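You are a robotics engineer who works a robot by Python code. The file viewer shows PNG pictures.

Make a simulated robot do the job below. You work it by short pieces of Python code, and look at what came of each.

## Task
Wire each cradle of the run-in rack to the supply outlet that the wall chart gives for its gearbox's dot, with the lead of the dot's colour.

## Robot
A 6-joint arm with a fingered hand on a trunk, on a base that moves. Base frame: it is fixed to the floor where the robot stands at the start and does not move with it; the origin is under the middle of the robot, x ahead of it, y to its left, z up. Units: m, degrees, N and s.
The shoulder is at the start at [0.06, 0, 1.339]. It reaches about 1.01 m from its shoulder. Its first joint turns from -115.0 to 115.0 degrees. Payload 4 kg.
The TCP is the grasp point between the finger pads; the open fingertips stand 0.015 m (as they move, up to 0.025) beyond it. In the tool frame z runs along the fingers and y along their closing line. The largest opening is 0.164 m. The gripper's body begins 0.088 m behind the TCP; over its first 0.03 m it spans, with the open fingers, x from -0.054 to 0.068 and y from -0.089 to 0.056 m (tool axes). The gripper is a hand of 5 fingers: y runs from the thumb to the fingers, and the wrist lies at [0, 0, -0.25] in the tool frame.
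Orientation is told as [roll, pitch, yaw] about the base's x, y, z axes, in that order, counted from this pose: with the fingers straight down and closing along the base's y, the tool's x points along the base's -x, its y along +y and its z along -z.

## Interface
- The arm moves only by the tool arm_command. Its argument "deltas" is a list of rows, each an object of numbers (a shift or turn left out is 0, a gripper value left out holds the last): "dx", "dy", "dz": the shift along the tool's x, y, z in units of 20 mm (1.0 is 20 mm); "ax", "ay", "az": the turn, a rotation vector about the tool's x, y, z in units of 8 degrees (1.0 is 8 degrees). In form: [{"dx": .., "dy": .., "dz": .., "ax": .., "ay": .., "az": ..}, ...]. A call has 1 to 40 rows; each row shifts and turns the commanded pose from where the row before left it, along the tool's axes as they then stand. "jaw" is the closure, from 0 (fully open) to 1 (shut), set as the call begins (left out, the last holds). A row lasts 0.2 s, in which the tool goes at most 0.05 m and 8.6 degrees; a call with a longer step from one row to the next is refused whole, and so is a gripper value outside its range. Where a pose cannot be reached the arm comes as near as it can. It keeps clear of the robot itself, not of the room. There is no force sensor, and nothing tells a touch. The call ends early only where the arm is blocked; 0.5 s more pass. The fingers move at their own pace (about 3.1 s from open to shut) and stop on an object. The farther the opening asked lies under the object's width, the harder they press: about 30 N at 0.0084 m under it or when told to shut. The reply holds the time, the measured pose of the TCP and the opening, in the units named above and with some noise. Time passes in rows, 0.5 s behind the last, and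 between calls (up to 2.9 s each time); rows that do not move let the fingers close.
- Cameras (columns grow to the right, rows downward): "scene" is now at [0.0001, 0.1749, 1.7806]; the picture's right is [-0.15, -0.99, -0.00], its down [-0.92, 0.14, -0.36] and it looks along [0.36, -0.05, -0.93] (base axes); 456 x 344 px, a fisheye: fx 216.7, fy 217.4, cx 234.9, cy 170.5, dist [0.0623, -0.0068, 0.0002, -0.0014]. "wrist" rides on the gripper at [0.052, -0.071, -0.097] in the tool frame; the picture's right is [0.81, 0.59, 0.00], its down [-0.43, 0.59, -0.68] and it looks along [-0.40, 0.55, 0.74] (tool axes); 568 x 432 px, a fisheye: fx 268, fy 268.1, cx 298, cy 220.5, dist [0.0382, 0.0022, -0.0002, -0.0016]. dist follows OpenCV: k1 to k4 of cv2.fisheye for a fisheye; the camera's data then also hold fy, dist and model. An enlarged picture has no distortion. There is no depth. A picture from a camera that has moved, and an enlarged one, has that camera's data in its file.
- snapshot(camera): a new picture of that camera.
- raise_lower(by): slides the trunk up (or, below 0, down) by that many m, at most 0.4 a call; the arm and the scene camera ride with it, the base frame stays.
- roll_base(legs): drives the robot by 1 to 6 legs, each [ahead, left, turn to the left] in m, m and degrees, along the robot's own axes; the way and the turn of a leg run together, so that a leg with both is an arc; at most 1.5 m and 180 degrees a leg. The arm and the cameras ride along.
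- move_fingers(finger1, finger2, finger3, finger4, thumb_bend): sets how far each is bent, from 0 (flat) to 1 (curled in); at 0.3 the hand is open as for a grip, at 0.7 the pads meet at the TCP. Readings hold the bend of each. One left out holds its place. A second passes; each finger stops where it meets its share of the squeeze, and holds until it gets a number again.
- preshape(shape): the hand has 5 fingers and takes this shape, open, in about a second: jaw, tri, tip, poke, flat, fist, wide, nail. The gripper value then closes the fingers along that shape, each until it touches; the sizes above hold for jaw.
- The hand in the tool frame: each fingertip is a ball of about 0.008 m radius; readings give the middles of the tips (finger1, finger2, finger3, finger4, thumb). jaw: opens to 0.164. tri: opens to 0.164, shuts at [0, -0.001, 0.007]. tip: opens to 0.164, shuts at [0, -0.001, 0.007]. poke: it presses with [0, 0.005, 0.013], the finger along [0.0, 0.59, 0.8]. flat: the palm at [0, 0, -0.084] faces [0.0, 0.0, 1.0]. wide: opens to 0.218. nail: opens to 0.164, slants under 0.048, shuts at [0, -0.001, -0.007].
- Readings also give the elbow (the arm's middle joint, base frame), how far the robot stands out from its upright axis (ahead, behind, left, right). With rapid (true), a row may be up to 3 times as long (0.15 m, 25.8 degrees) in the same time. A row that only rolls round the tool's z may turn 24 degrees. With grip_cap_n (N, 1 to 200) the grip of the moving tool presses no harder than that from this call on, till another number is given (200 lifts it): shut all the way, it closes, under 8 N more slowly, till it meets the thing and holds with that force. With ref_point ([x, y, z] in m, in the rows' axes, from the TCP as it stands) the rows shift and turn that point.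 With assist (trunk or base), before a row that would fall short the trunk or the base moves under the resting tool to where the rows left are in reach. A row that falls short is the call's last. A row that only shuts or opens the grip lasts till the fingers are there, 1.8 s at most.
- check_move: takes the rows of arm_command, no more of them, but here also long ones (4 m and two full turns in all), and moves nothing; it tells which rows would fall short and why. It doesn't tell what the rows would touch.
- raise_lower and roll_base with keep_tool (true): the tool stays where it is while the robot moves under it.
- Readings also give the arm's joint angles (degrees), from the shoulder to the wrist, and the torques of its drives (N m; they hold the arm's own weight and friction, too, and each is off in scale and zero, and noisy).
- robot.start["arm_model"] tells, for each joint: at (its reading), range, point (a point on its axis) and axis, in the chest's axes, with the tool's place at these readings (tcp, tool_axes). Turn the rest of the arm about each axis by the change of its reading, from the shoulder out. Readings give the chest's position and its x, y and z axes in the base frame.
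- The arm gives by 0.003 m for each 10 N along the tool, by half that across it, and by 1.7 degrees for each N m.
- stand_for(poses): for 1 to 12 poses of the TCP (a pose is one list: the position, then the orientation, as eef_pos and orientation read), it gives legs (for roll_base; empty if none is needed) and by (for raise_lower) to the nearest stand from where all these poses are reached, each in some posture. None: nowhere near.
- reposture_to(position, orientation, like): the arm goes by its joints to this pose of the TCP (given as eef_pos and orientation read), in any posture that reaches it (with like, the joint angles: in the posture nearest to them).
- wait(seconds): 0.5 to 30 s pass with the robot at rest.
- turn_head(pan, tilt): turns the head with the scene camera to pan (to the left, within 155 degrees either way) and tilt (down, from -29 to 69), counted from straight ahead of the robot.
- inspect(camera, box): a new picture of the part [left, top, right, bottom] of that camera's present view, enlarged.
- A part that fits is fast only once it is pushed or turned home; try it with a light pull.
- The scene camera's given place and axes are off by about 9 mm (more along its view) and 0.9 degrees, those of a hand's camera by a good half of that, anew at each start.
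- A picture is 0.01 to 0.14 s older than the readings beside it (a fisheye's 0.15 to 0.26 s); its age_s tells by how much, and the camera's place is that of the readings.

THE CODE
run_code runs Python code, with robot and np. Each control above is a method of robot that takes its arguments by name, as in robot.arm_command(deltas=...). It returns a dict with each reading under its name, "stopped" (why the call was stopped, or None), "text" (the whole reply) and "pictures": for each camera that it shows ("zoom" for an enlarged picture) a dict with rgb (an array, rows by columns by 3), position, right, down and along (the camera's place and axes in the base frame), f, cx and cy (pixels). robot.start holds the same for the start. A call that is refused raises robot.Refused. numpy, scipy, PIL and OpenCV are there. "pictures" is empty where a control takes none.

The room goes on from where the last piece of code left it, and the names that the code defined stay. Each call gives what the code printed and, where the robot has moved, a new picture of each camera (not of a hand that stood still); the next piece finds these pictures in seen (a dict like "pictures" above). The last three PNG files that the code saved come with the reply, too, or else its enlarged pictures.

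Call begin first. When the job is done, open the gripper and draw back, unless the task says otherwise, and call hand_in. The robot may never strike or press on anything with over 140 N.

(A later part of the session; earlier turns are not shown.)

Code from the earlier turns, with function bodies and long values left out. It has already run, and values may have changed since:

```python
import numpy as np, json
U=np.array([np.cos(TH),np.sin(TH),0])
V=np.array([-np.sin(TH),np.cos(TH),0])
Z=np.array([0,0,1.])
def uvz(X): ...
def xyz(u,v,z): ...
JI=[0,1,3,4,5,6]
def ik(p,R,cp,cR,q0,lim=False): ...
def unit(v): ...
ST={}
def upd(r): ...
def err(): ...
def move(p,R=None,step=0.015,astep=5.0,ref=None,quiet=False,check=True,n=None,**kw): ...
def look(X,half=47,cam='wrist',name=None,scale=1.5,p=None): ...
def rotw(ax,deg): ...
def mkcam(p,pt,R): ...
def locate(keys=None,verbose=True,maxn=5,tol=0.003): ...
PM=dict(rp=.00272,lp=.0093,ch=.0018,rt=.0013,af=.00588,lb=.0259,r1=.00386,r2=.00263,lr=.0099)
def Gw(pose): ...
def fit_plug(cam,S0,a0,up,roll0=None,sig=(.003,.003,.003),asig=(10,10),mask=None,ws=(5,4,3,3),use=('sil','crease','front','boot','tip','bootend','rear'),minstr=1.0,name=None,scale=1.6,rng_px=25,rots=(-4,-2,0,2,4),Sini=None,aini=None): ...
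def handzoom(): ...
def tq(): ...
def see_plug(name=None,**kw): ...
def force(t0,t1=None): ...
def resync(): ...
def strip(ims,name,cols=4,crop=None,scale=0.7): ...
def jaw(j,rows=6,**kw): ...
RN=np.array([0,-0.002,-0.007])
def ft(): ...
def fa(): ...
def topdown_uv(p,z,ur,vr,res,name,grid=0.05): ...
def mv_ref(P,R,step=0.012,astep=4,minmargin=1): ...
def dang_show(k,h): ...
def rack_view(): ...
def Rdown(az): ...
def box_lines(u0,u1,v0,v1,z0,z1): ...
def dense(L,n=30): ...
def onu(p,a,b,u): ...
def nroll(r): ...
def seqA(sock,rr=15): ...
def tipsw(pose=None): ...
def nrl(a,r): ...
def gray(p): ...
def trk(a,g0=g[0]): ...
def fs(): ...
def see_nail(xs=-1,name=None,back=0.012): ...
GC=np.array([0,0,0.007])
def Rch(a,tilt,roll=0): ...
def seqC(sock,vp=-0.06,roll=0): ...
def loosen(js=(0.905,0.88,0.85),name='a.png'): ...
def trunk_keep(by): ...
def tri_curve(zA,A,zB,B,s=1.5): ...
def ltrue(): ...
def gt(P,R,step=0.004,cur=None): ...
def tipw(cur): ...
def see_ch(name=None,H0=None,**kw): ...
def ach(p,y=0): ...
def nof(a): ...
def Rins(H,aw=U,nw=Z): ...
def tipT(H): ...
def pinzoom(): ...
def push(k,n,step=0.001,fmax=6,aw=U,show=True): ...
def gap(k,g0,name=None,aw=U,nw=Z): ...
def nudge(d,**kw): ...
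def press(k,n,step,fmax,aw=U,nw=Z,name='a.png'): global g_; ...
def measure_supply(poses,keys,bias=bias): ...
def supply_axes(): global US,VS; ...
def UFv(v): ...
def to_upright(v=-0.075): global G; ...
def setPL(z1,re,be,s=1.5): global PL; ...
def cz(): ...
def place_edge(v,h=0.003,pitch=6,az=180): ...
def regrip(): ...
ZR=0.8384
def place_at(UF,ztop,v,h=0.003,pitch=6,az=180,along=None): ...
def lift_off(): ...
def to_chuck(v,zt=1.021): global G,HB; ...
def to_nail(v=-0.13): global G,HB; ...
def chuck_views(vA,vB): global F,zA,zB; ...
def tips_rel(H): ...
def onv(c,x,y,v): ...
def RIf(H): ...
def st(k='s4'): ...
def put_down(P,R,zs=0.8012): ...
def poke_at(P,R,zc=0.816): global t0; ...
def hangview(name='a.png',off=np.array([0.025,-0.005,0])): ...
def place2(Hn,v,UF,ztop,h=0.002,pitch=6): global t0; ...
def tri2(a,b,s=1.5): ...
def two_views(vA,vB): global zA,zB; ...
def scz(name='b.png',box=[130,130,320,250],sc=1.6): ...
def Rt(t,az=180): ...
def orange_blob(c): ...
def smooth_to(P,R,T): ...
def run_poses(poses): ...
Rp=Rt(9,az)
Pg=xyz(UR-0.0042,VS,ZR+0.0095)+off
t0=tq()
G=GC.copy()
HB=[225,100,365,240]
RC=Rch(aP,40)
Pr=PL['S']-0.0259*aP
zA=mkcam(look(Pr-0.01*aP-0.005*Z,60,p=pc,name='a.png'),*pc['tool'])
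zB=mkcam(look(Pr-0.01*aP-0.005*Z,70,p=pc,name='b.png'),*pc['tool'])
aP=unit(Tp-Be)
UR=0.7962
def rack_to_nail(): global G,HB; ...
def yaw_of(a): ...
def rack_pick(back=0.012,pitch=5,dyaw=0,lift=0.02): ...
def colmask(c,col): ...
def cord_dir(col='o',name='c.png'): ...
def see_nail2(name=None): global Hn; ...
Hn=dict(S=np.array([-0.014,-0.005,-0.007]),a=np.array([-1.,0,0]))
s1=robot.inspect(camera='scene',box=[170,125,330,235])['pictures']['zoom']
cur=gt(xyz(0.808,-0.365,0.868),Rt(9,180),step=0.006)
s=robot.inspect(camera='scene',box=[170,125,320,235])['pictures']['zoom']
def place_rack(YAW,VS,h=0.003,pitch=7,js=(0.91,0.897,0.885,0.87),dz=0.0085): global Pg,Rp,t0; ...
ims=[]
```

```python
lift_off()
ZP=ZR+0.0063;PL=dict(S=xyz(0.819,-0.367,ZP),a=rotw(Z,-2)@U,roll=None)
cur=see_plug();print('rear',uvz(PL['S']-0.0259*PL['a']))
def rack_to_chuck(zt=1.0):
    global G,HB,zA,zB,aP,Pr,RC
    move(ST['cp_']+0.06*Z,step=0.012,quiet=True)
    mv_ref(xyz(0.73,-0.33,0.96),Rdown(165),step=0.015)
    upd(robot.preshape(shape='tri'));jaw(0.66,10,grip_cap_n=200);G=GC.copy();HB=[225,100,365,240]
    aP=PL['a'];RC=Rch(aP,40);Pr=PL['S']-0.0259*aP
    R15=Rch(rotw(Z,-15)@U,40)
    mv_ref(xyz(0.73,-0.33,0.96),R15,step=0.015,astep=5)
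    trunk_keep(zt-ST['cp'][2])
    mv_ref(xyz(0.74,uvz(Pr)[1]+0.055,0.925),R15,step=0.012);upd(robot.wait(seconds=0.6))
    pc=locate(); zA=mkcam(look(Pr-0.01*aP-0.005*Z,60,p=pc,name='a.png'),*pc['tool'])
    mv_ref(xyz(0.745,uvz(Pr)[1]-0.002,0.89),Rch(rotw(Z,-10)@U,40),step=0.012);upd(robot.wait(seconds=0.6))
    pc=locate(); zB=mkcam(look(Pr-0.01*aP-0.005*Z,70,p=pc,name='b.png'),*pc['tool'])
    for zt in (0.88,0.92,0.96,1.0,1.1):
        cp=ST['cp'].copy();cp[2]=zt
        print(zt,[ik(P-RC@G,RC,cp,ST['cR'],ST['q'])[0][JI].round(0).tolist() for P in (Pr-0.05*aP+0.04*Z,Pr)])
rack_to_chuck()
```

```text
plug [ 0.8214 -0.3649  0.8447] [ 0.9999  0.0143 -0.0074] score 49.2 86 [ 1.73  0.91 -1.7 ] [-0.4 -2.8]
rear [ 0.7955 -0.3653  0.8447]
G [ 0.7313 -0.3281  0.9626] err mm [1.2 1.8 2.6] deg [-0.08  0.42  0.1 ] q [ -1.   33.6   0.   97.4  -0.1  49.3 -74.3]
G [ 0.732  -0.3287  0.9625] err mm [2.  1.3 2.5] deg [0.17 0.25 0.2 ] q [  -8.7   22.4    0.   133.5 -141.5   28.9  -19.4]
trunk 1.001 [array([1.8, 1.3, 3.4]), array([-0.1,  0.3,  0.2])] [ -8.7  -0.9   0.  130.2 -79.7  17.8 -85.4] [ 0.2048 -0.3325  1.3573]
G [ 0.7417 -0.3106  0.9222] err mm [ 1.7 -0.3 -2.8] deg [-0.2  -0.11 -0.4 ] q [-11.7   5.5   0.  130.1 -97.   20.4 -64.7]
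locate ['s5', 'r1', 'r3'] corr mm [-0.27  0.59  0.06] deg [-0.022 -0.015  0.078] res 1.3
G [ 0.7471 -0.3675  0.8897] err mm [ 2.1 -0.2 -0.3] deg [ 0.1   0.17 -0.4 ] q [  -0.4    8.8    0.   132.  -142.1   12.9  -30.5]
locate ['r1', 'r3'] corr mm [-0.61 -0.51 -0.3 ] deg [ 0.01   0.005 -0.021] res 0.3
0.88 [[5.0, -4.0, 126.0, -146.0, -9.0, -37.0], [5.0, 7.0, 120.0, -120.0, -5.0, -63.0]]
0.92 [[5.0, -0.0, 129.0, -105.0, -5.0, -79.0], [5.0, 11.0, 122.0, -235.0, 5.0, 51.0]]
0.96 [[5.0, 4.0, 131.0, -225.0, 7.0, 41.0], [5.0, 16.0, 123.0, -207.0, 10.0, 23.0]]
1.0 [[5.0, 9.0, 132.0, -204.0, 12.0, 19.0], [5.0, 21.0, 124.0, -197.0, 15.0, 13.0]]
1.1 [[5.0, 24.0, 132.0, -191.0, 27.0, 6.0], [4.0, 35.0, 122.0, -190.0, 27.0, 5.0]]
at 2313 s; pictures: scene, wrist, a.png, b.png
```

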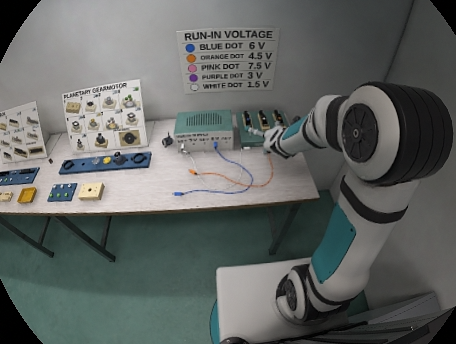

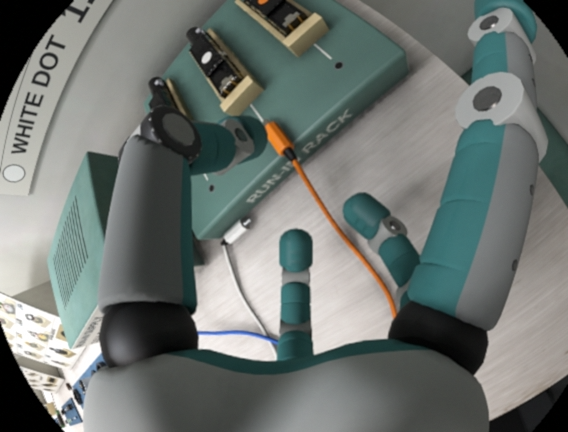

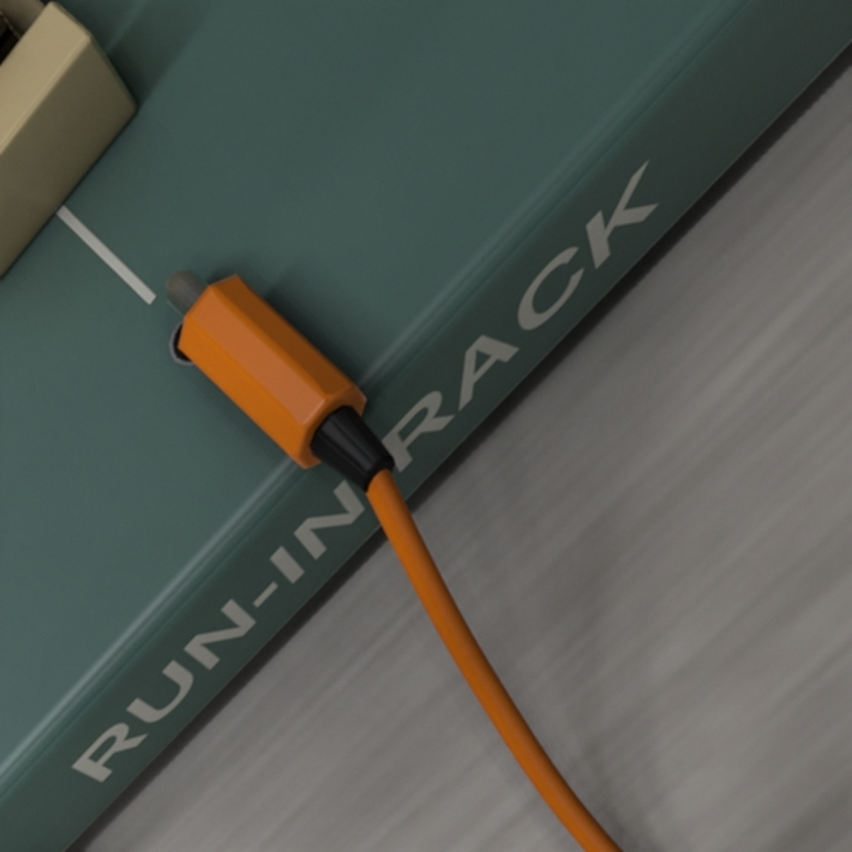

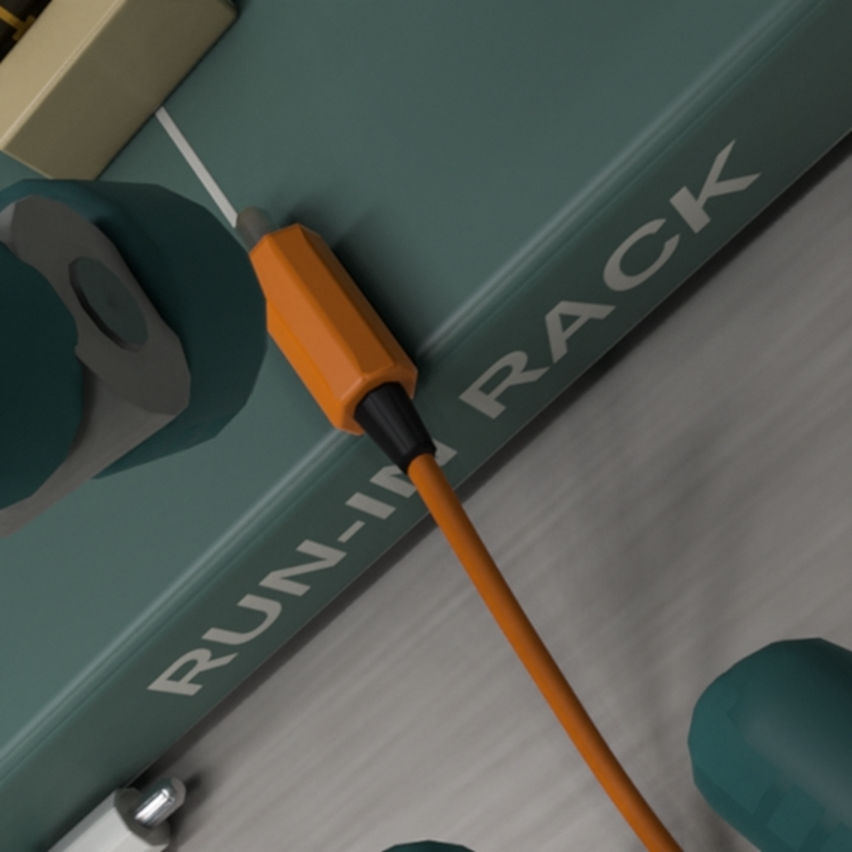

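```python
Tp=tri2((183,284),(251,220));Be=tri2((378,472),(420,456))
aP=unit(Tp-Be);print(uvz(aP),np.linalg.norm(Tp-Be))
cord=tri_curve(zA,[(384,490),(404,535),(435,597),(470,660),(515,730),(560,795),(600,845)],zB,[(422,466),(450,520),(490,582),(535,655),(580,725),(625,793),(665,848)])
Fs=[]
for z_ in (zA,zB):
    F=fit_plug(z_,Be+0.0358*aP,aP,Z,None,sig=(.001,.0005,.001),asig=(3,3),rng_px=20);print(uvz(F['S']),uvz(F['a']),'rear',uvz(F['S']-0.0259*F['a']),F['score'],F['n']);Fs.append(F)
move(ST['cp_']+0.02*Z,step=0.01,quiet=True)
r=upd(robot.roll_base(legs=[[0,0,-30]],keep_tool=True));print(r['stopped'],r['robot x, y, heading'],[e.round(1) for e in err()],ST['q'],uvz(ST['cp']),r['stands out']);resync()
upd(robot.turn_head(pan=28,tilt=50))
S0=(Fs[0]['S']+Fs[1]['S'])/2;aP=unit([Fs[0]['a'][0],Fs[0]['a'][1],0]);Pr=S0-0.0259*aP
for yw in (0,-3,-6):
  RC=Rch(rotw(Z,yw)@U,40)
  for zt in (0.88,0.92,0.96):
    cp=ST['cp'].copy();cp[2]=zt
    print(yw,zt,[ik(P-RC@G,RC,cp,ST['cR'],ST['q'])[0][JI].round(0).tolist() for P in (Pr-0.05*aP+0.04*Z,Pr-0.03*aP,Pr)])
```

```text
[ 826.9 -365.3  845.5] 0.12
[ 784.8 -365.6  843.8] 0.09
[0.9992 0.0065 0.0406] 0.04222330276596308
(384, 490) [426. 473.] [ 782.9 -364.6  842.6] 0.01
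(404, 535) [449. 518.] [ 778.  -362.7  838.4] 0.01
(435, 597) [488. 578.] [ 771.2 -360.4  830.8] 0.03
(470, 660) [527. 641.] [ 763.1 -358.2  824.3] 0.02
(515, 730) [573. 713.] [ 752.7 -356.1  818.1] 0.01
(560, 795) [618. 782.] [ 742.2 -354.5  812.8] 0.04
(600, 845) [656. 836.] [ 733.5 -353.7  809.2] 0.01
[ 0.8199 -0.3649  0.8451] [0.9986 0.0166 0.0512] rear [ 0.794  -0.3654  0.8438] 37.3 55
[ 0.8195 -0.3652  0.8451] [ 0.9998  0.0124 -0.0162] rear [ 0.7936 -0.3655  0.8455] 31.3 44
None [-0.0068, -0.3492, -50.5] [array([-2. , -7.1,  0.1]), array([ 0. ,  0. , -0.8])] [ -34.8    7.4    0.   130.1 -120.6   13.   -49.2] [ 0.1159 -0.3322  1.0019] [0.622, 0.326, 0.409, 0.308]
0 0.88 [[-30.0, -4.0, 126.0, -175.0, -7.0, -5.0], [-30.0, 3.0, 125.0, -163.0, -2.0, -18.0], [-30.0, 7.0, 120.0, -170.0, -3.0, -10.0]]
0 0.92 [[-30.0, -0.0, 129.0, -155.0, -1.0, -26.0], [-30.0, 7.0, 127.0, -187.0, 4.0, 6.0], [-30.0, 11.0, 122.0, -188.0, 3.0, 7.0]]
0 0.96 [[-30.0, 4.0, 131.0, -186.0, 5.0, 6.0], [-30.0, 12.0, 128.0, -183.0, 10.0, 2.0], [-30.0, 16.0, 123.0, -183.0, 9.0, 2.0]]
-3 0.88 [[-32.0, -4.0, 126.0, -201.0, -8.0, 23.0], [-32.0, 3.0, 125.0, -59.0, 3.0, -118.0], [-32.0, 7.0, 120.0, -48.0, 4.0, -130.0]]
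-3 0.92 [[-32.0, 0.0, 129.0, -66.0, 3.0, -112.0], [-32.0, 7.0, 127.0, -146.0, 5.0, -31.0], [-32.0, 11.0, 122.0, -137.0, 4.0, -41.0]]
-3 0.96 [[-32.0, 4.0, 131.0, -150.0, 6.0, -28.0], [-32.0, 12.0, 128.0, -164.0, 11.0, -13.0], [-32.0, 16.0, 123.0, -161.0, 9.0, -16.0]]
-6 0.88 [[-33.0, -3.0, 126.0, -40.0, 10.0, -135.0], [-33.0, 3.0, 125.0, -73.0, 7.0, -102.0], [-33.0, 8.0, 120.0, -65.0, 7.0, -110.0]]
-6 0.92 [[-33.0, 0.0, 128.0, -76.0, 7.0, -98.0], [-33.0, 7.0, 127.0, -123.0, 8.0, -52.0], [-33.0, 11.0, 122.0, -114.0, 7.0, -60.0]]
-6 0.96 [[-33.0, 5.0, 130.0, -126.0, 8.0, -48.0], [-33.0, 12.0, 128.0, -148.0, 12.0, -26.0], [-33.0, 16.0, 123.0, -143.0, 11.0, -31.0]]
at 2320 s; pictures: scene, wrist
```

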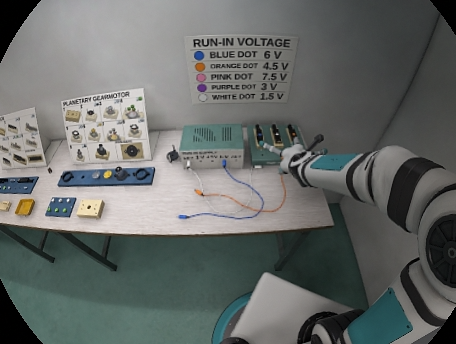

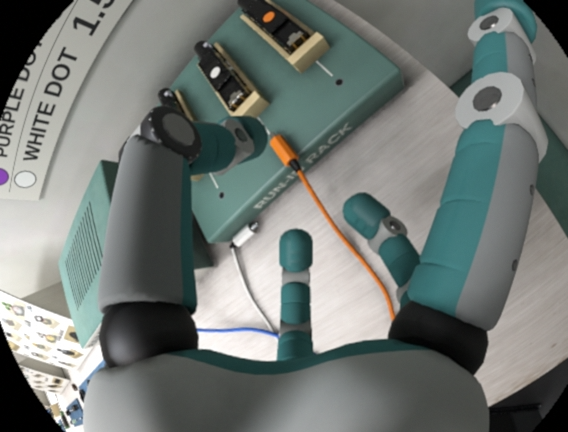

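```python
aH=rotw(Z,-7)@U;RC=Rch(aH,40)
trunk_keep(0.955-ST['cp'][2])
Pr=xyz(0.7942,-0.3644,0.8452)
mv_ref(Pr-0.04*aH+0.025*Z,RC,step=0.008)
cur=gt(Pr-0.025*aH+0.004*Z,RC,step=0.006); print(tipw(cur),ST['q'])
ims=[handzoom()];t0=tq()
cur=gt(Pr-0.007*aH+0.001*Z,RC,step=0.004,cur=cur); print(tipw(cur),force(t0).round(1));ims.append(handzoom())
def fine(P,R,cur,n=3,tol=0.0006):
    for i in range(n):
        cur=gt(P,R,step=0.002,cur=cur)
        if np.abs(uvz(Gw(cur)-P)).max()<tol: break
    return cur
cur=fine(Pr,RC,cur); print(tipw(cur),force(t0).round(1),ST['q']);ims.append(handzoom())
print([(uvz(cur[0]+cur[1]@np.array(f))*1000).round(1) for f in ST['r']['fingertips']])
jaw(0.80,4);upd(robot.wait(seconds=0.5));ims.append(handzoom());print(tipw(cur))
strip(ims,'a.png')
```

```text
trunk 0.957 [array([ 1.1,  0.4, -0. ]), array([ 0.2, -0. , -0. ])] [-34.8   2.3   0.  128.2 -88.3  11.2 -82. ] [ 0.2186 -0.3622  1.3076]
G [ 0.7555 -0.3603  0.8703] err mm [ 1.  -0.8  0.1] deg [ 0.05  0.31 -0.1 ] q [ -34.9    7.9    0.   128.3 -122.2   10.1  -50.1]
ring [ 769.2 -362.4  849.2] want [ 769.4 -361.4  849.2]
[[748.8, -381.8, 827.3], [752.3, -340.0, 827.5], [791.8, -365.9, 876.6]] [ -34.2   12.2    0.   126.9 -139.2   11.8  -33.5]
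ring [ 787.7 -363.5  846.4] want [ 787.3 -363.5  846.2]
[[767.3, -382.9, 824.5], [770.8, -341.1, 824.7], [810.3, -367.0, 873.8]] [ 1.7 -0.3 -1.5]
ring [ 794.1 -364.6  845.1] want [ 794.2 -364.4  845.2]
[[773.3, -383.8, 823.3], [777.3, -342.0, 823.5], [817.0, -368.3, 872.2]] [ 2.8 -0.8 -2.6] [ -34.    15.9    0.   122.  -132.7   10.7  -40. ]
[array([ 790.3, -478.3,  884.2]), array([ 773.3, -383.8,  823.3]), array([ 777.3, -342. ,  823.5]), array([ 820. , -256.4,  883.9]), array([ 817. , -368.3,  872.2])]
[[778.1, -376.6, 830.4], [782.4, -349.7, 830.7], [809.0, -366.4, 863.8]]
at 2331 s; pictures: scene, wrist, a.png
```

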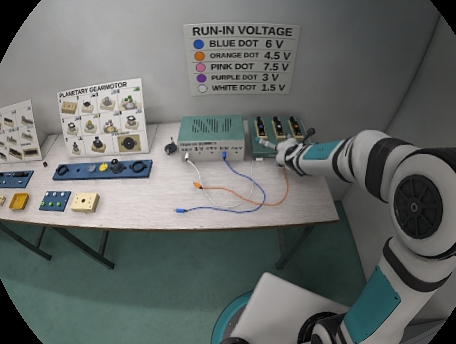

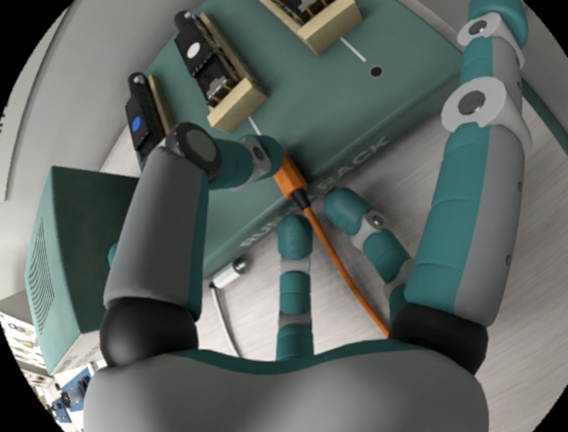

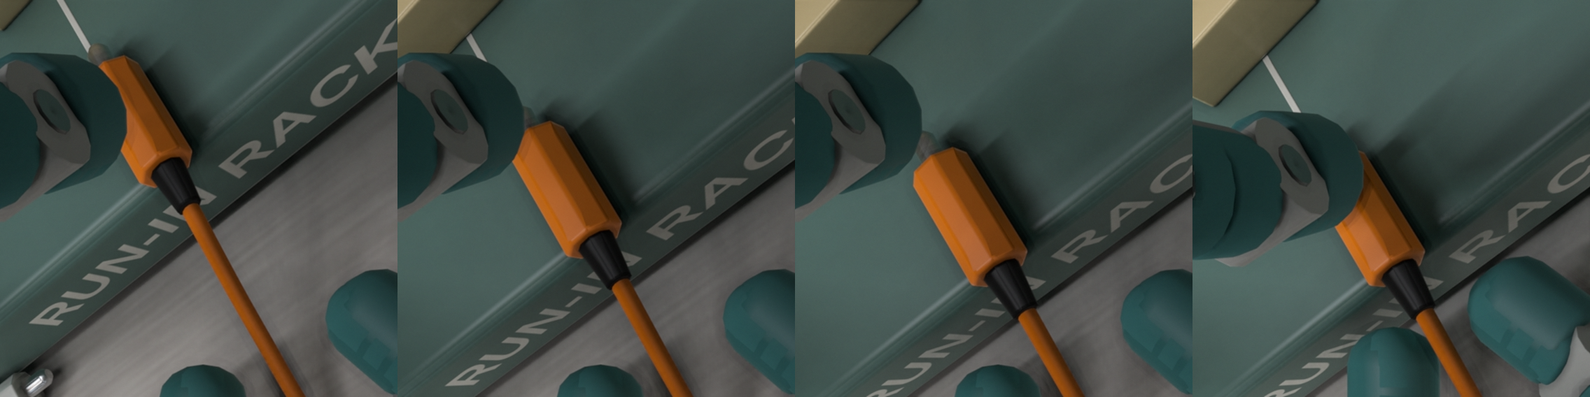

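```python
t0=tq();ims=[]
jaw(1.0,3,grip_cap_n=4);upd(robot.wait(seconds=0.5));ims.append(handzoom());print(ST['r']['opening'],ft(),force(t0).round(1))
for i in range(3):
    nudge(0.0015*Z);ims.append(handzoom());print(ST['r']['opening'],ft(),force(t0).round(1))
strip(ims,'a.png')
```

```text
0.005 [[6.0, 4.9, 11.1], [-5.3, 6.9, 10.5], [0.0, -14.1, 4.9]] [-8.6  2.5 -0.2]
0.0051 [[6.0, 4.9, 11.1], [-5.3, 6.9, 10.5], [0.0, -14.1, 4.9]] [-9.5  1.9 -0.4]
0.005 [[7.1, 5.9, 11.3], [-5.0, 8.3, 11.2], [0.0, -14.1, 4.9]] [-8.6  1.7 -2.1]
0.005 [[7.1, 5.9, 11.3], [-5.0, 8.3, 11.2], [0.3, -12.5, 5.0]] [-8.4  1.4 -3.1]
at 2336 s; pictures: scene, wrist, a.png
```

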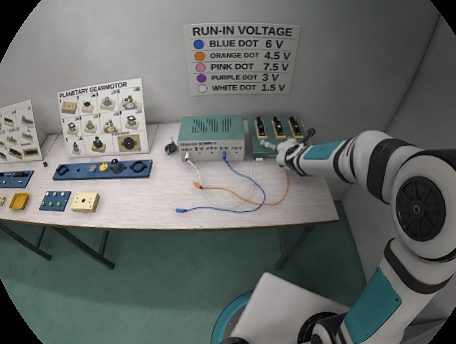

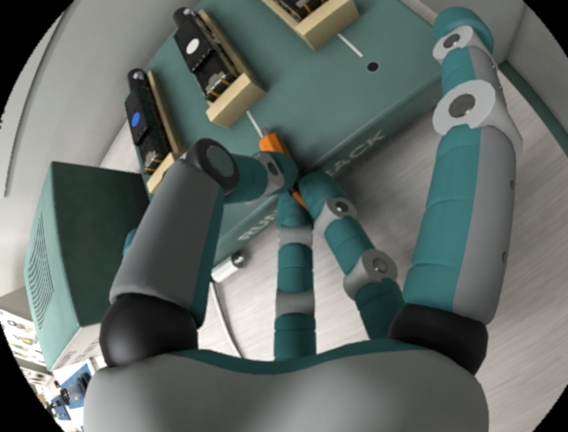

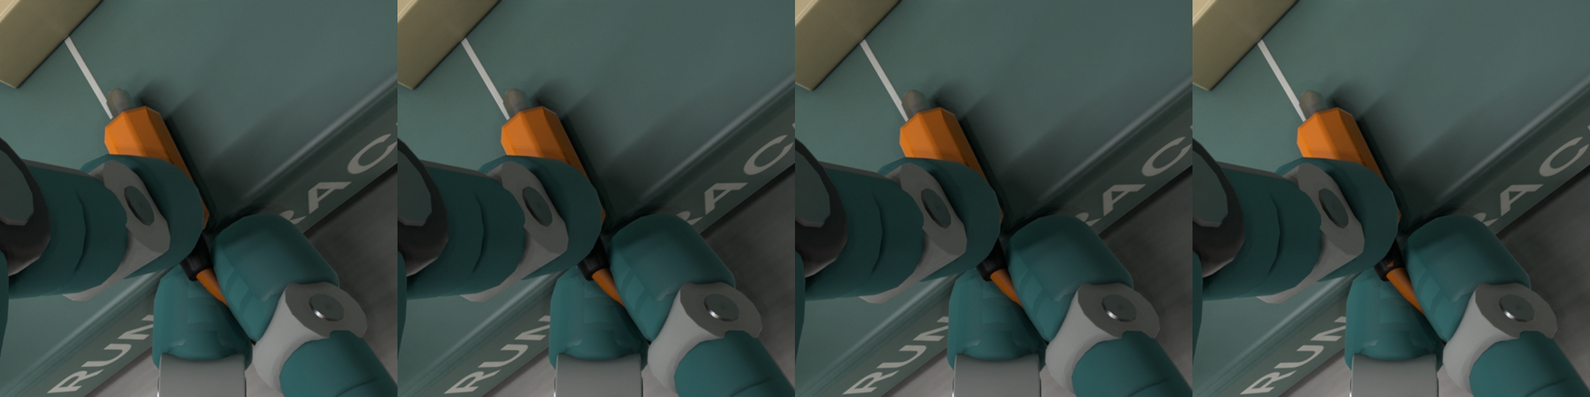

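```python
nudge(-0.003*Z)
jaw(0.85,4);upd(robot.wait(seconds=0.5));ims=[handzoom()];print(force(t0).round(1))
jaw(0.70,4,grip_cap_n=200);upd(robot.wait(seconds=0.5));ims.append(handzoom());resync()
move(ST['cp_']-0.02*aH+0.01*Z,step=0.005,quiet=True);upd(robot.wait(seconds=0.5));ims.append(handzoom())
strip(ims,'a.png')
pc=locate()
move(ST['cp_']-0.02*aH+0.05*Z+0.04*V,step=0.01,quiet=True);upd(robot.wait(seconds=0.5))
pc=locate();zA=mkcam(look(xyz(0.80,-0.365,0.84),60,p=pc,name='b.png'),*pc['tool'])
```

```text
[-0.4 -0.   0.3]
locate ['r1', 'r3'] corr mm [-0.58  0.46  0.26] deg [-0.033  0.011  0.063] res 0.8
locate ['r3'] corr mm [-0.43  0.59 -0.5 ] deg [ 0.015  0.004 -0.001] res 0.2
at 2345 s; pictures: scene, wrist, a.png, b.png
```

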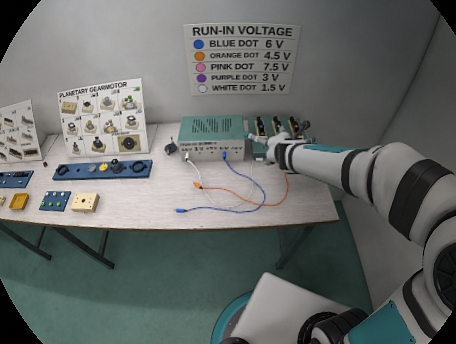

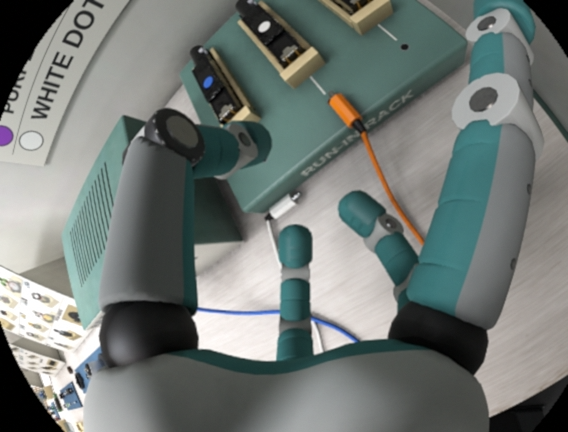

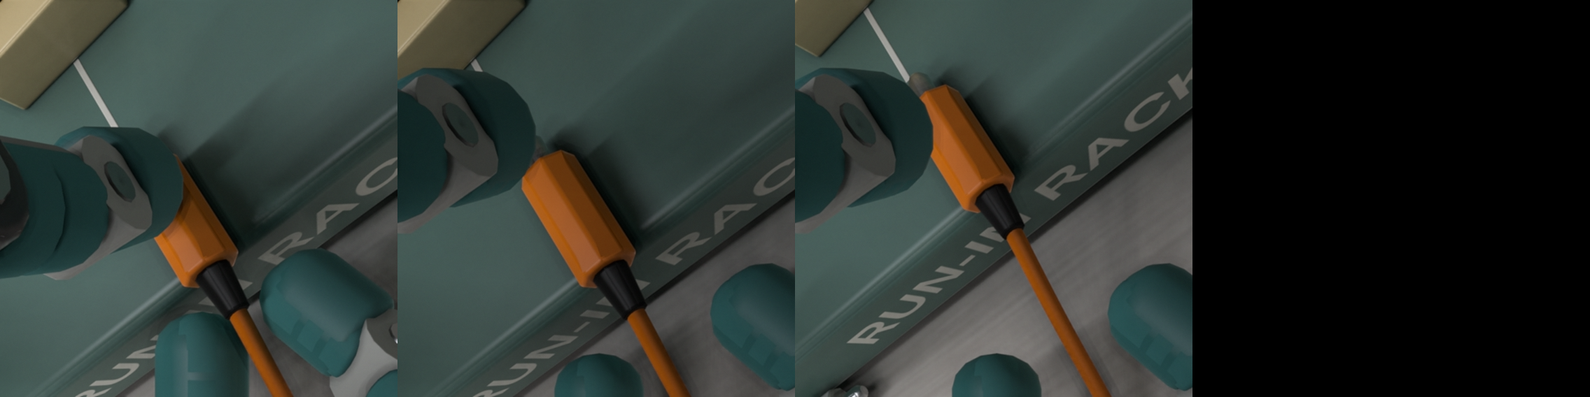

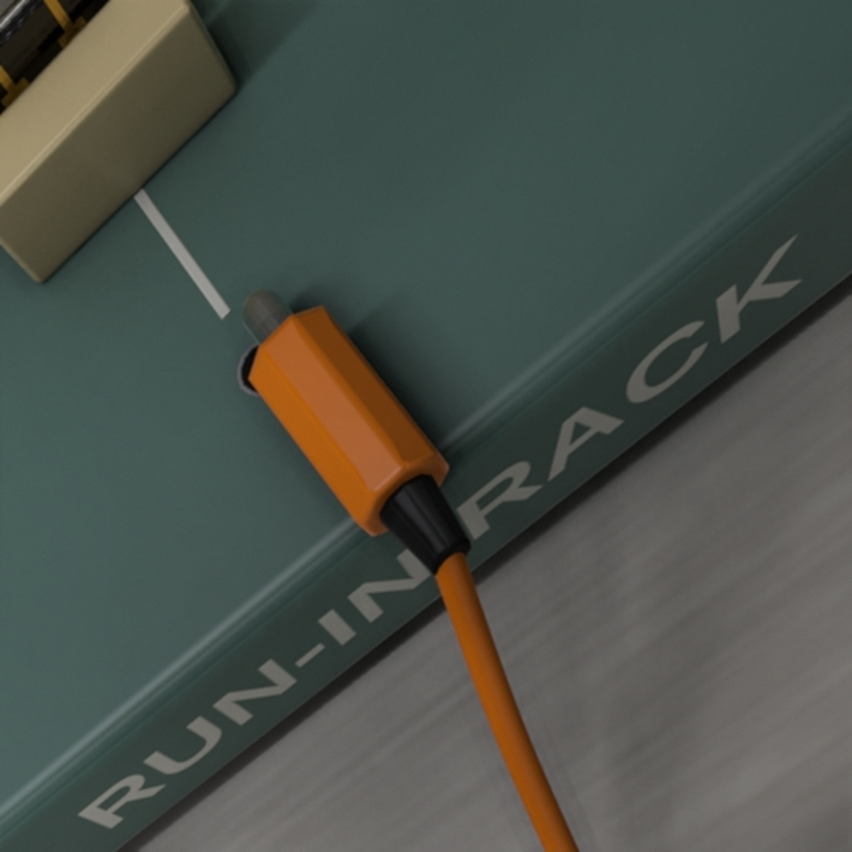

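```python
F=fit_plug(zA,S0,aP,Z,None,sig=(.002,.0004,.002),asig=(2,4),rng_px=30);print(uvz(F['S']),uvz(F['a']),'rear',uvz(F['S']-0.0259*F['a']),F['score'])
aH=rotw(Z,-6)@U;RC=Rch(aH,40);jaw(0.68,3)
Pr=xyz(0.7928,-0.3647,0.8472)
mv_ref(Pr-0.04*aH+0.025*Z,RC,step=0.008)
cur=gt(Pr-0.025*aH+0.004*Z,RC,step=0.006)
cur=gt(Pr-0.007*aH+0.001*Z,RC,step=0.004,cur=cur)
cur=fine(Pr,RC,cur);t0=tq();ims=[]
for j in (0.80,0.85,0.88):
    jaw(j,4,grip_cap_n=4);upd(robot.wait(seconds=0.5));ims.append(handzoom());print(j,tipw(cur),force(t0).round(1),ft())
strip(ims,'a.png')
```

```text
[ 0.8194 -0.3654  0.845 ] [ 0.9997  0.0238 -0.007 ] rear [ 0.7935 -0.366   0.8451] 38.1
G [ 0.7518 -0.3586  0.8695] err mm [-1.2  1.9 -2.7] deg [0.04 0.09 0.3 ] q [ -34.4    7.3    0.   129.2 -131.2    9.3  -42.4]
ring [ 768.1 -363.6  852.1] want [ 767.9 -362.1  851.2]
ring [ 785.9 -363.5  847.1] want [ 785.8 -364.   848.2]
ring [ 792.3 -365.3  848.9] want [ 792.8 -364.7  847.2]
ring [ 793.2 -364.6  846.1] want [ 792.8 -364.7  847.2]
ring [ 792.6 -364.5  847.2] want [ 792.8 -364.7  847.2]
0.8 [[779.0, -377.8, 832.6], [781.6, -348.8, 832.6], [807.9, -365.9, 865.5]] [ 0.6  0.2 -0.2] [[14.7, 18.9, 7.0], [-14.4, 19.3, 6.8], [-0.3, -23.9, 7.0]]
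0.85 [[781.4, -375.4, 835.0], [783.2, -350.7, 835.5], [805.8, -366.3, 862.3]] [ 0.5  0.1 -0.3] [[12.1, 15.7, 7.1], [-12.7, 16.0, 6.3], [0.3, -20.1, 7.4]]
0.88 [[782.6, -373.6, 836.4], [784.2, -352.0, 836.1], [804.1, -365.8, 860.5]] [ 0.9 -0.  -0.6] [[10.1, 14.0, 7.0], [-11.5, 14.8, 6.8], [0.0, -17.6, 7.3]]
at 2361 s; pictures: scene, wrist, a.png
```

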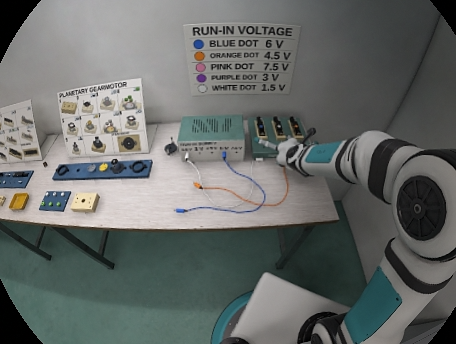

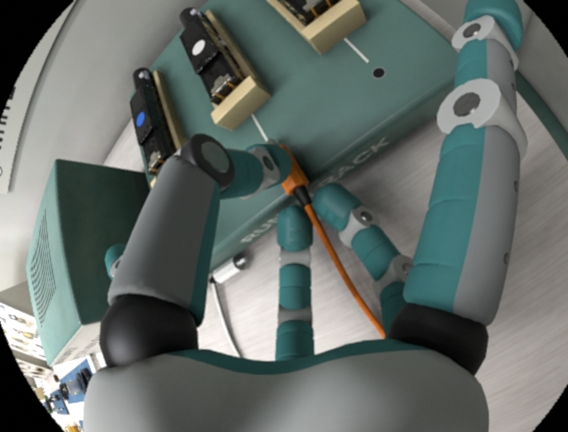

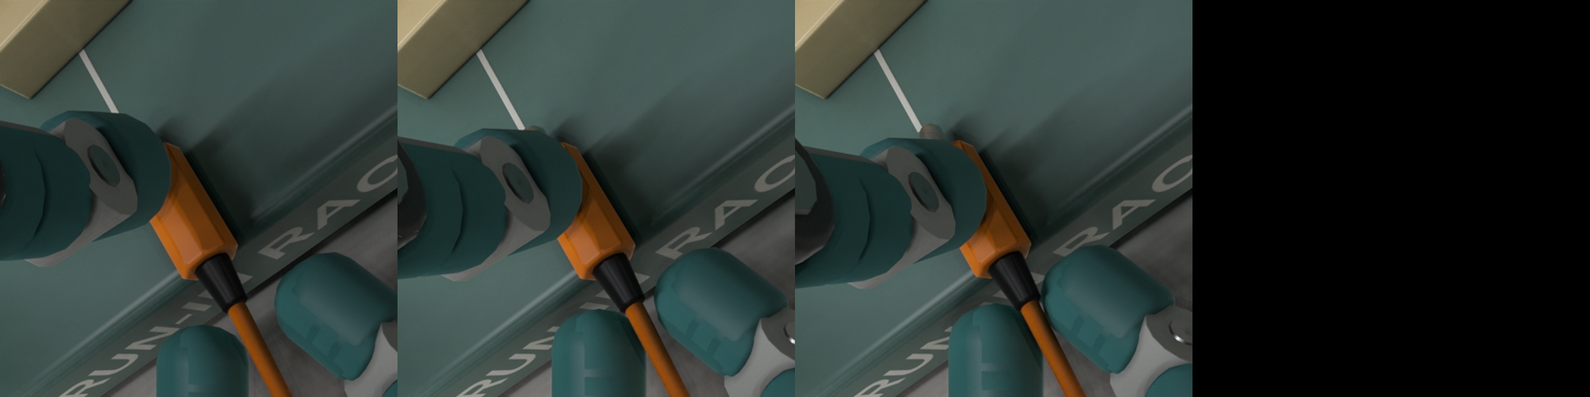

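```python
ims=[]
for j in (0.905,0.93,0.955):
    jaw(j,4,grip_cap_n=4);upd(robot.wait(seconds=0.5));ims.append(handzoom());F_=force(t0);print(j,ST['r']['opening'],tipw(ltrue()),F_.round(1),ft())
    if F_[0]<-2.5: break
strip(ims,'a.png')
```

```text
0.905 0.0144 [[784.5, -372.3, 836.8], [785.7, -353.9, 835.9], [803.1, -365.9, 858.2]] [ 0.9  0.1 -0.5] [[8.6, 12.4, 7.3], [-9.9, 13.6, 7.4], [0.1, -15.4, 7.2]]
0.93 0.0091 [[784.1, -372.3, 838.3], [786.9, -355.5, 839.5], [800.7, -365.1, 857.4]] [ 0.9  0.2 -0.1] [[8.5, 11.5, 6.6], [-8.5, 10.0, 6.7], [-0.4, -13.2, 6.5]]
0.955 0.0077 [[785.0, -372.4, 840.0], [786.2, -355.4, 840.5], [798.8, -365.1, 858.5]] [-0.5  0.8 -0.7] [[8.6, 9.8, 7.5], [-8.5, 10.0, 6.7], [-0.3, -12.6, 5.5]]
at 2366 s; pictures: scene, wrist, a.png
```

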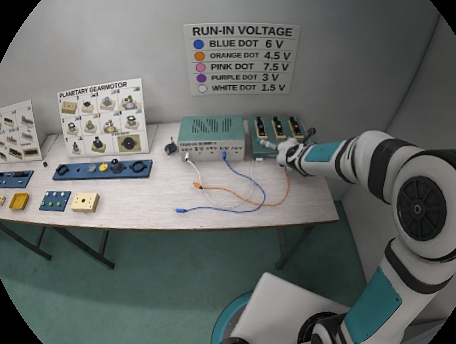

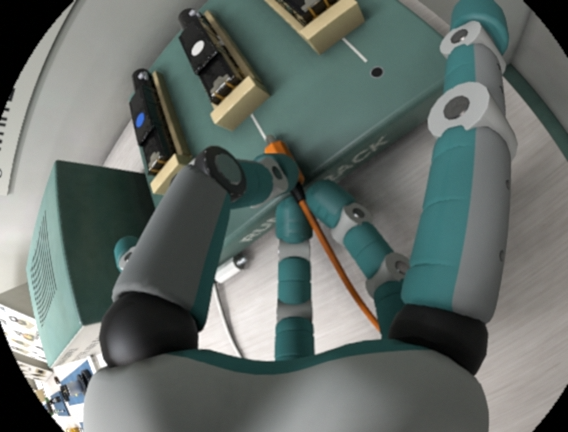

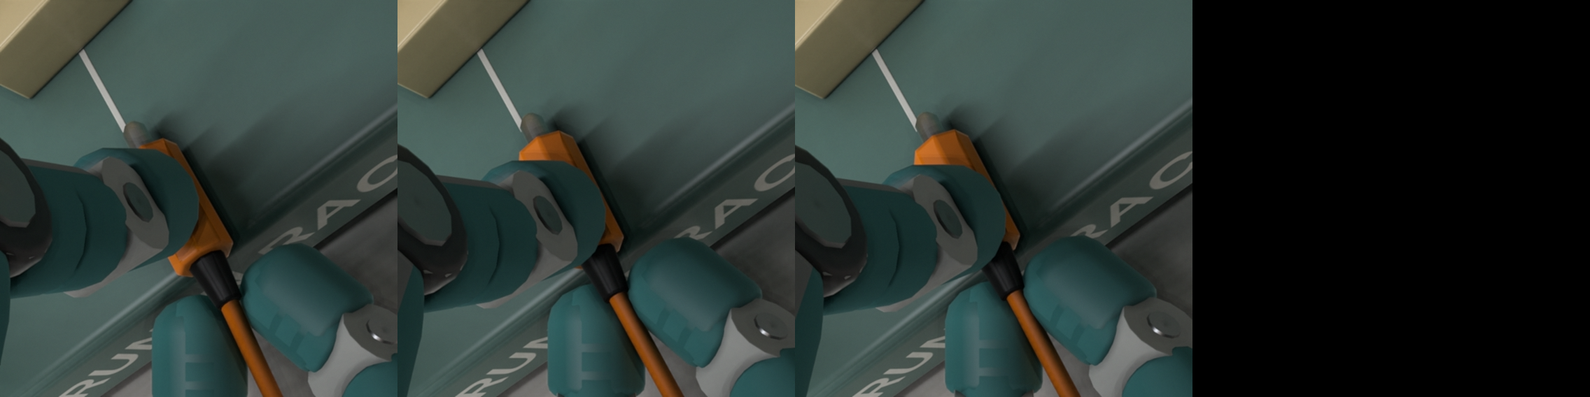

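```python
def fit_w(S,a,name=None,half=45,**kw):
    pc=locate(verbose=False);z=mkcam(look(S-0.01*a,half,p=pc),*pc['tool'])
    k=dict(sig=(.003,.0005,.002),asig=(3,4),rng_px=35);k.update(kw)
    F=fit_plug(z,S,a,Z,None,name=name,**k);print('S',(uvz(F['S'])*1000).round(1),uvz(F['a']),'rear',(uvz(F['S']-0.0259*F['a'])*1000).round(1),F['score'],F['n']);return F
F=fit_w(S0+0.001*U,aP)
d=uvz(F['S']-0.0259*F['a'])[0]-0.7897
for i in range(3): nudge(-d/3*U)
upd(robot.wait(seconds=0.5));F=fit_w(F['S']-d*U,aP);print(force(t0).round(1),ft())
ims=[handzoom()]
for j in (0.92,0.90,0.86):
    jaw(j,4,grip_cap_n=4);upd(robot.wait(seconds=0.7));ims.append(handzoom())
strip(ims,'a.png');F=fit_w(F['S'],aP,'b.png')
```

```text
S [ 822.1 -366.1  845.4] [ 0.9992 -0.0386 -0.0138] rear [ 796.2 -365.1  845.7] 34.9 60
S [ 817.4 -366.   845.5] [ 0.9991 -0.0367 -0.0192] rear [ 791.5 -365.   846. ] 35.4 61
[0.8 0.1 0.4] [[8.6, 9.8, 7.5], [-7.5, 9.3, 7.2], [-0.4, -12.0, 7.0]]
S [ 813.5 -368.   845.6] [ 0.9989 -0.0442  0.0132] rear [ 787.6 -366.9  845.2] 38.8 63
at 2375 s; pictures: scene, wrist, a.png, b.png
```

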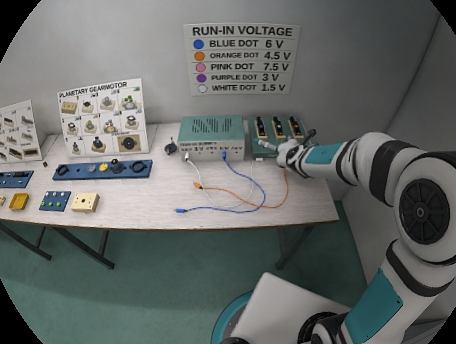

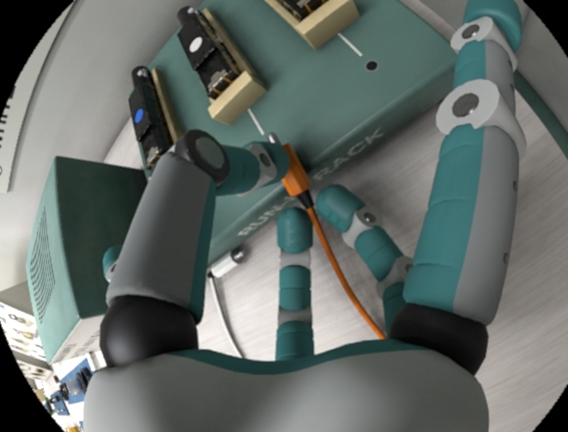

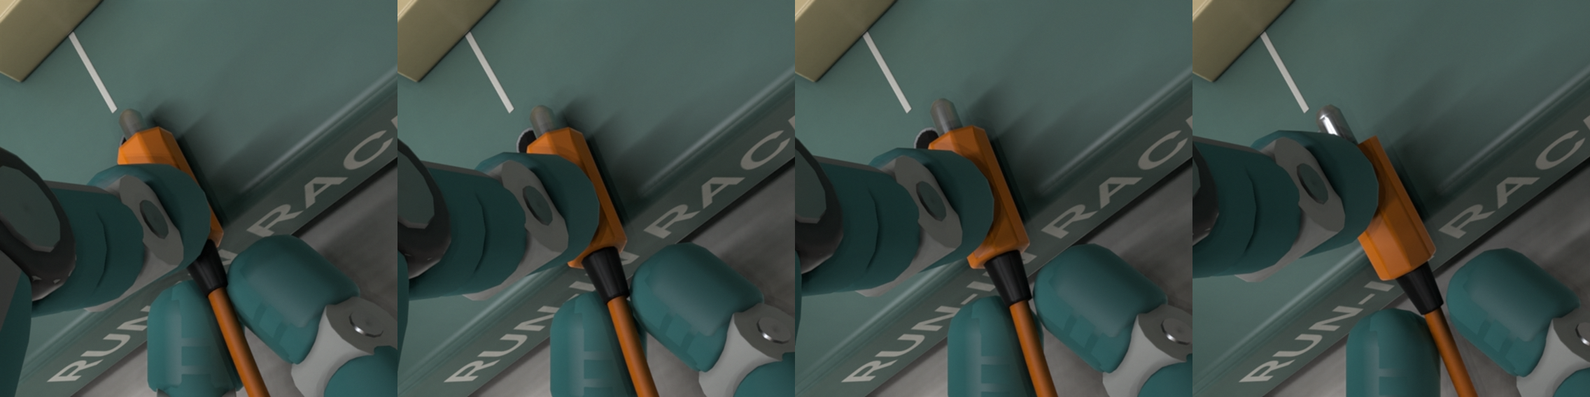

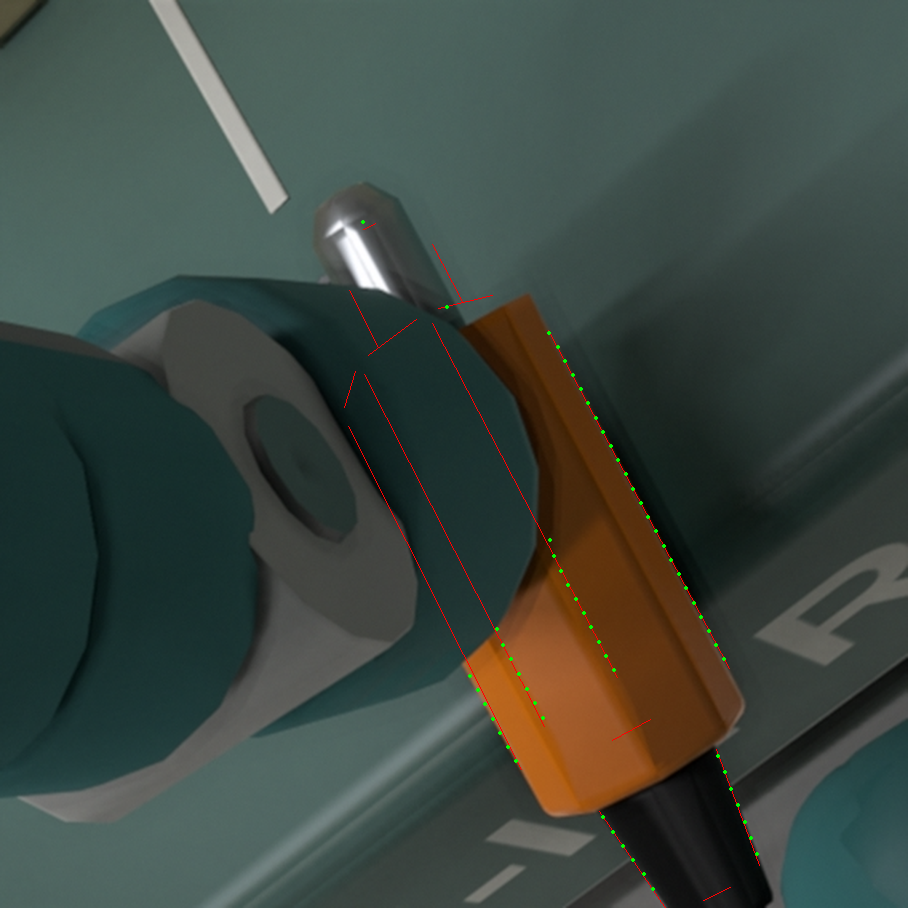

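```python
ims=[]
for i in range(3):
    nudge(0.0019*U-0.0007*Z-0.0004*V);upd(robot.wait(seconds=0.5));cur=ltrue();print((uvz(Gw(cur))*1000).round(1),tipw(cur),force(t0).round(1));ims.append(handzoom())
strip(ims,'a.png')
F=fit_w(xyz(0.815,-0.367,0.848),unit(U+0.2*Z),'b.png',sig=(.003,.002,.002),asig=(10,5))
```

```text
[ 787.9 -364.8  846.6] [[776.7, -374.3, 834.6], [779.6, -352.2, 835.5], [799.1, -366.4, 863.0]] [ 0.6  0.1 -0.3]
[ 791.2 -366.1  845.6] [[780.0, -375.6, 833.6], [782.9, -353.5, 834.6], [802.4, -367.7, 862.0]] [ 1.3  0.1 -0.6]
[ 792.4 -366.2  845.6] [[781.2, -375.7, 833.6], [784.1, -353.6, 834.5], [803.7, -367.7, 862.0]] [ 0.7 -0.  -0.5]
S [ 813.9 -368.6  848.2] [ 0.9701 -0.0768  0.2301] rear [ 788.8 -366.6  842.3] 18.4 73
at 2379 s; pictures: scene, wrist, a.png, b.png
```

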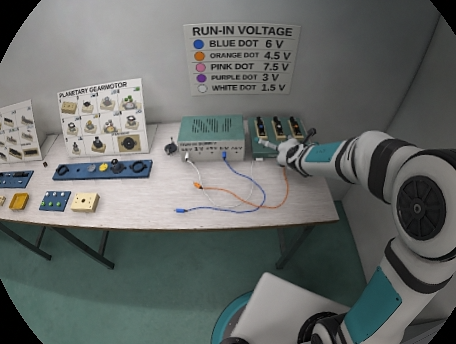

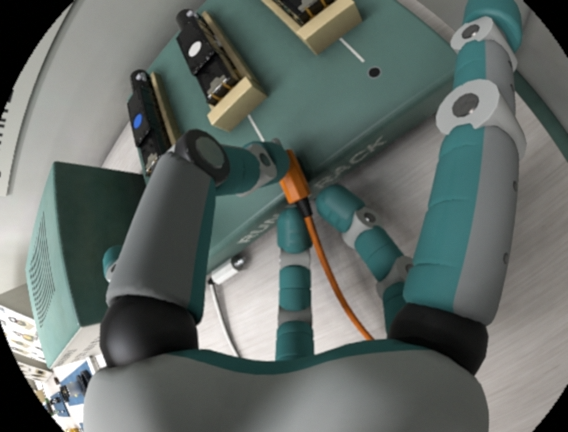

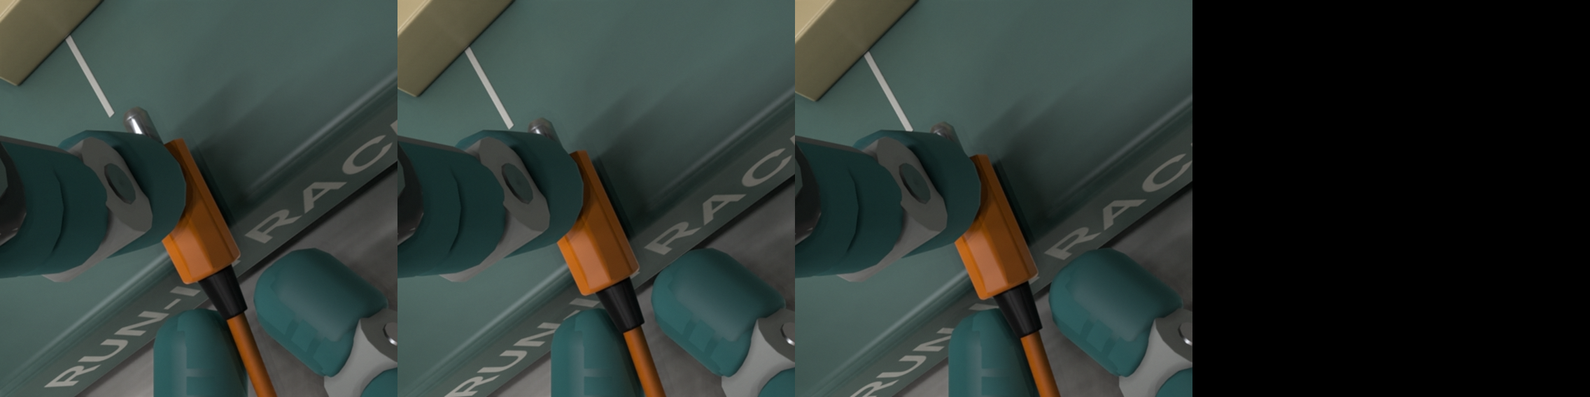

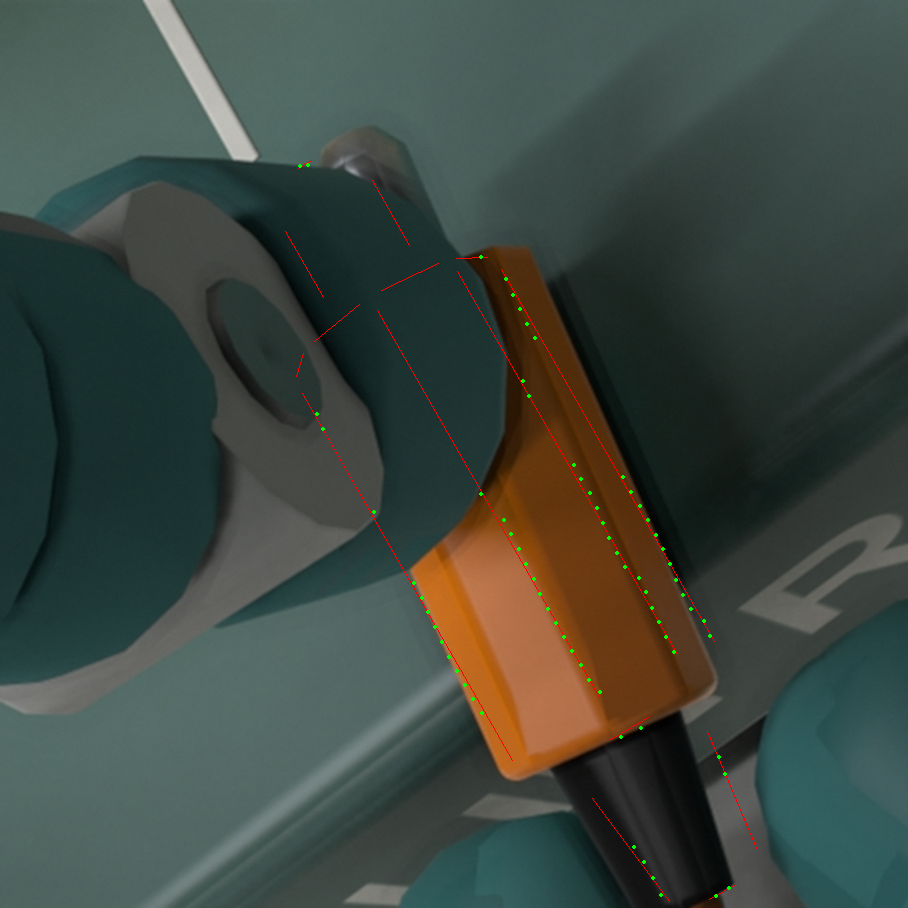

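```python
ims=[]
for i in range(3):
    nudge(-0.0009*Z-0.0003*V);upd(robot.wait(seconds=0.5));cur=ltrue();print((uvz(Gw(cur))*1000).round(1),tipw(cur),force(t0).round(1));ims.append(handzoom())
strip(ims,'a.png')
F=fit_w(xyz(0.815,-0.369,0.846),unit(U+0.05*Z-0.08*V),'b.png',sig=(.003,.001,.002),asig=(6,5),rots=(-9,-6,-3,0,3,6,9))
```

```text
[ 792.3 -365.5  845.2] [[781.1, -375.0, 833.3], [784.0, -352.9, 834.2], [803.6, -367.1, 861.7]] [ 1.9 -0.  -0.9]
[ 792.8 -366.1  843.7] [[781.6, -375.6, 831.7], [784.5, -353.5, 832.7], [804.0, -367.7, 860.1]] [ 2.1  0.1 -0.9]
[ 793.1 -366.7  842.5] [[781.9, -376.2, 830.5], [784.8, -354.1, 831.5], [804.3, -368.3, 858.9]] [ 2.   0.2 -0.8]
S [ 813.6 -372.5  845.8] [ 0.9731 -0.2298 -0.0149] rear [ 788.4 -366.6  846.2] 59.4 93
at 2382 s; pictures: scene, wrist, a.png, b.png
```

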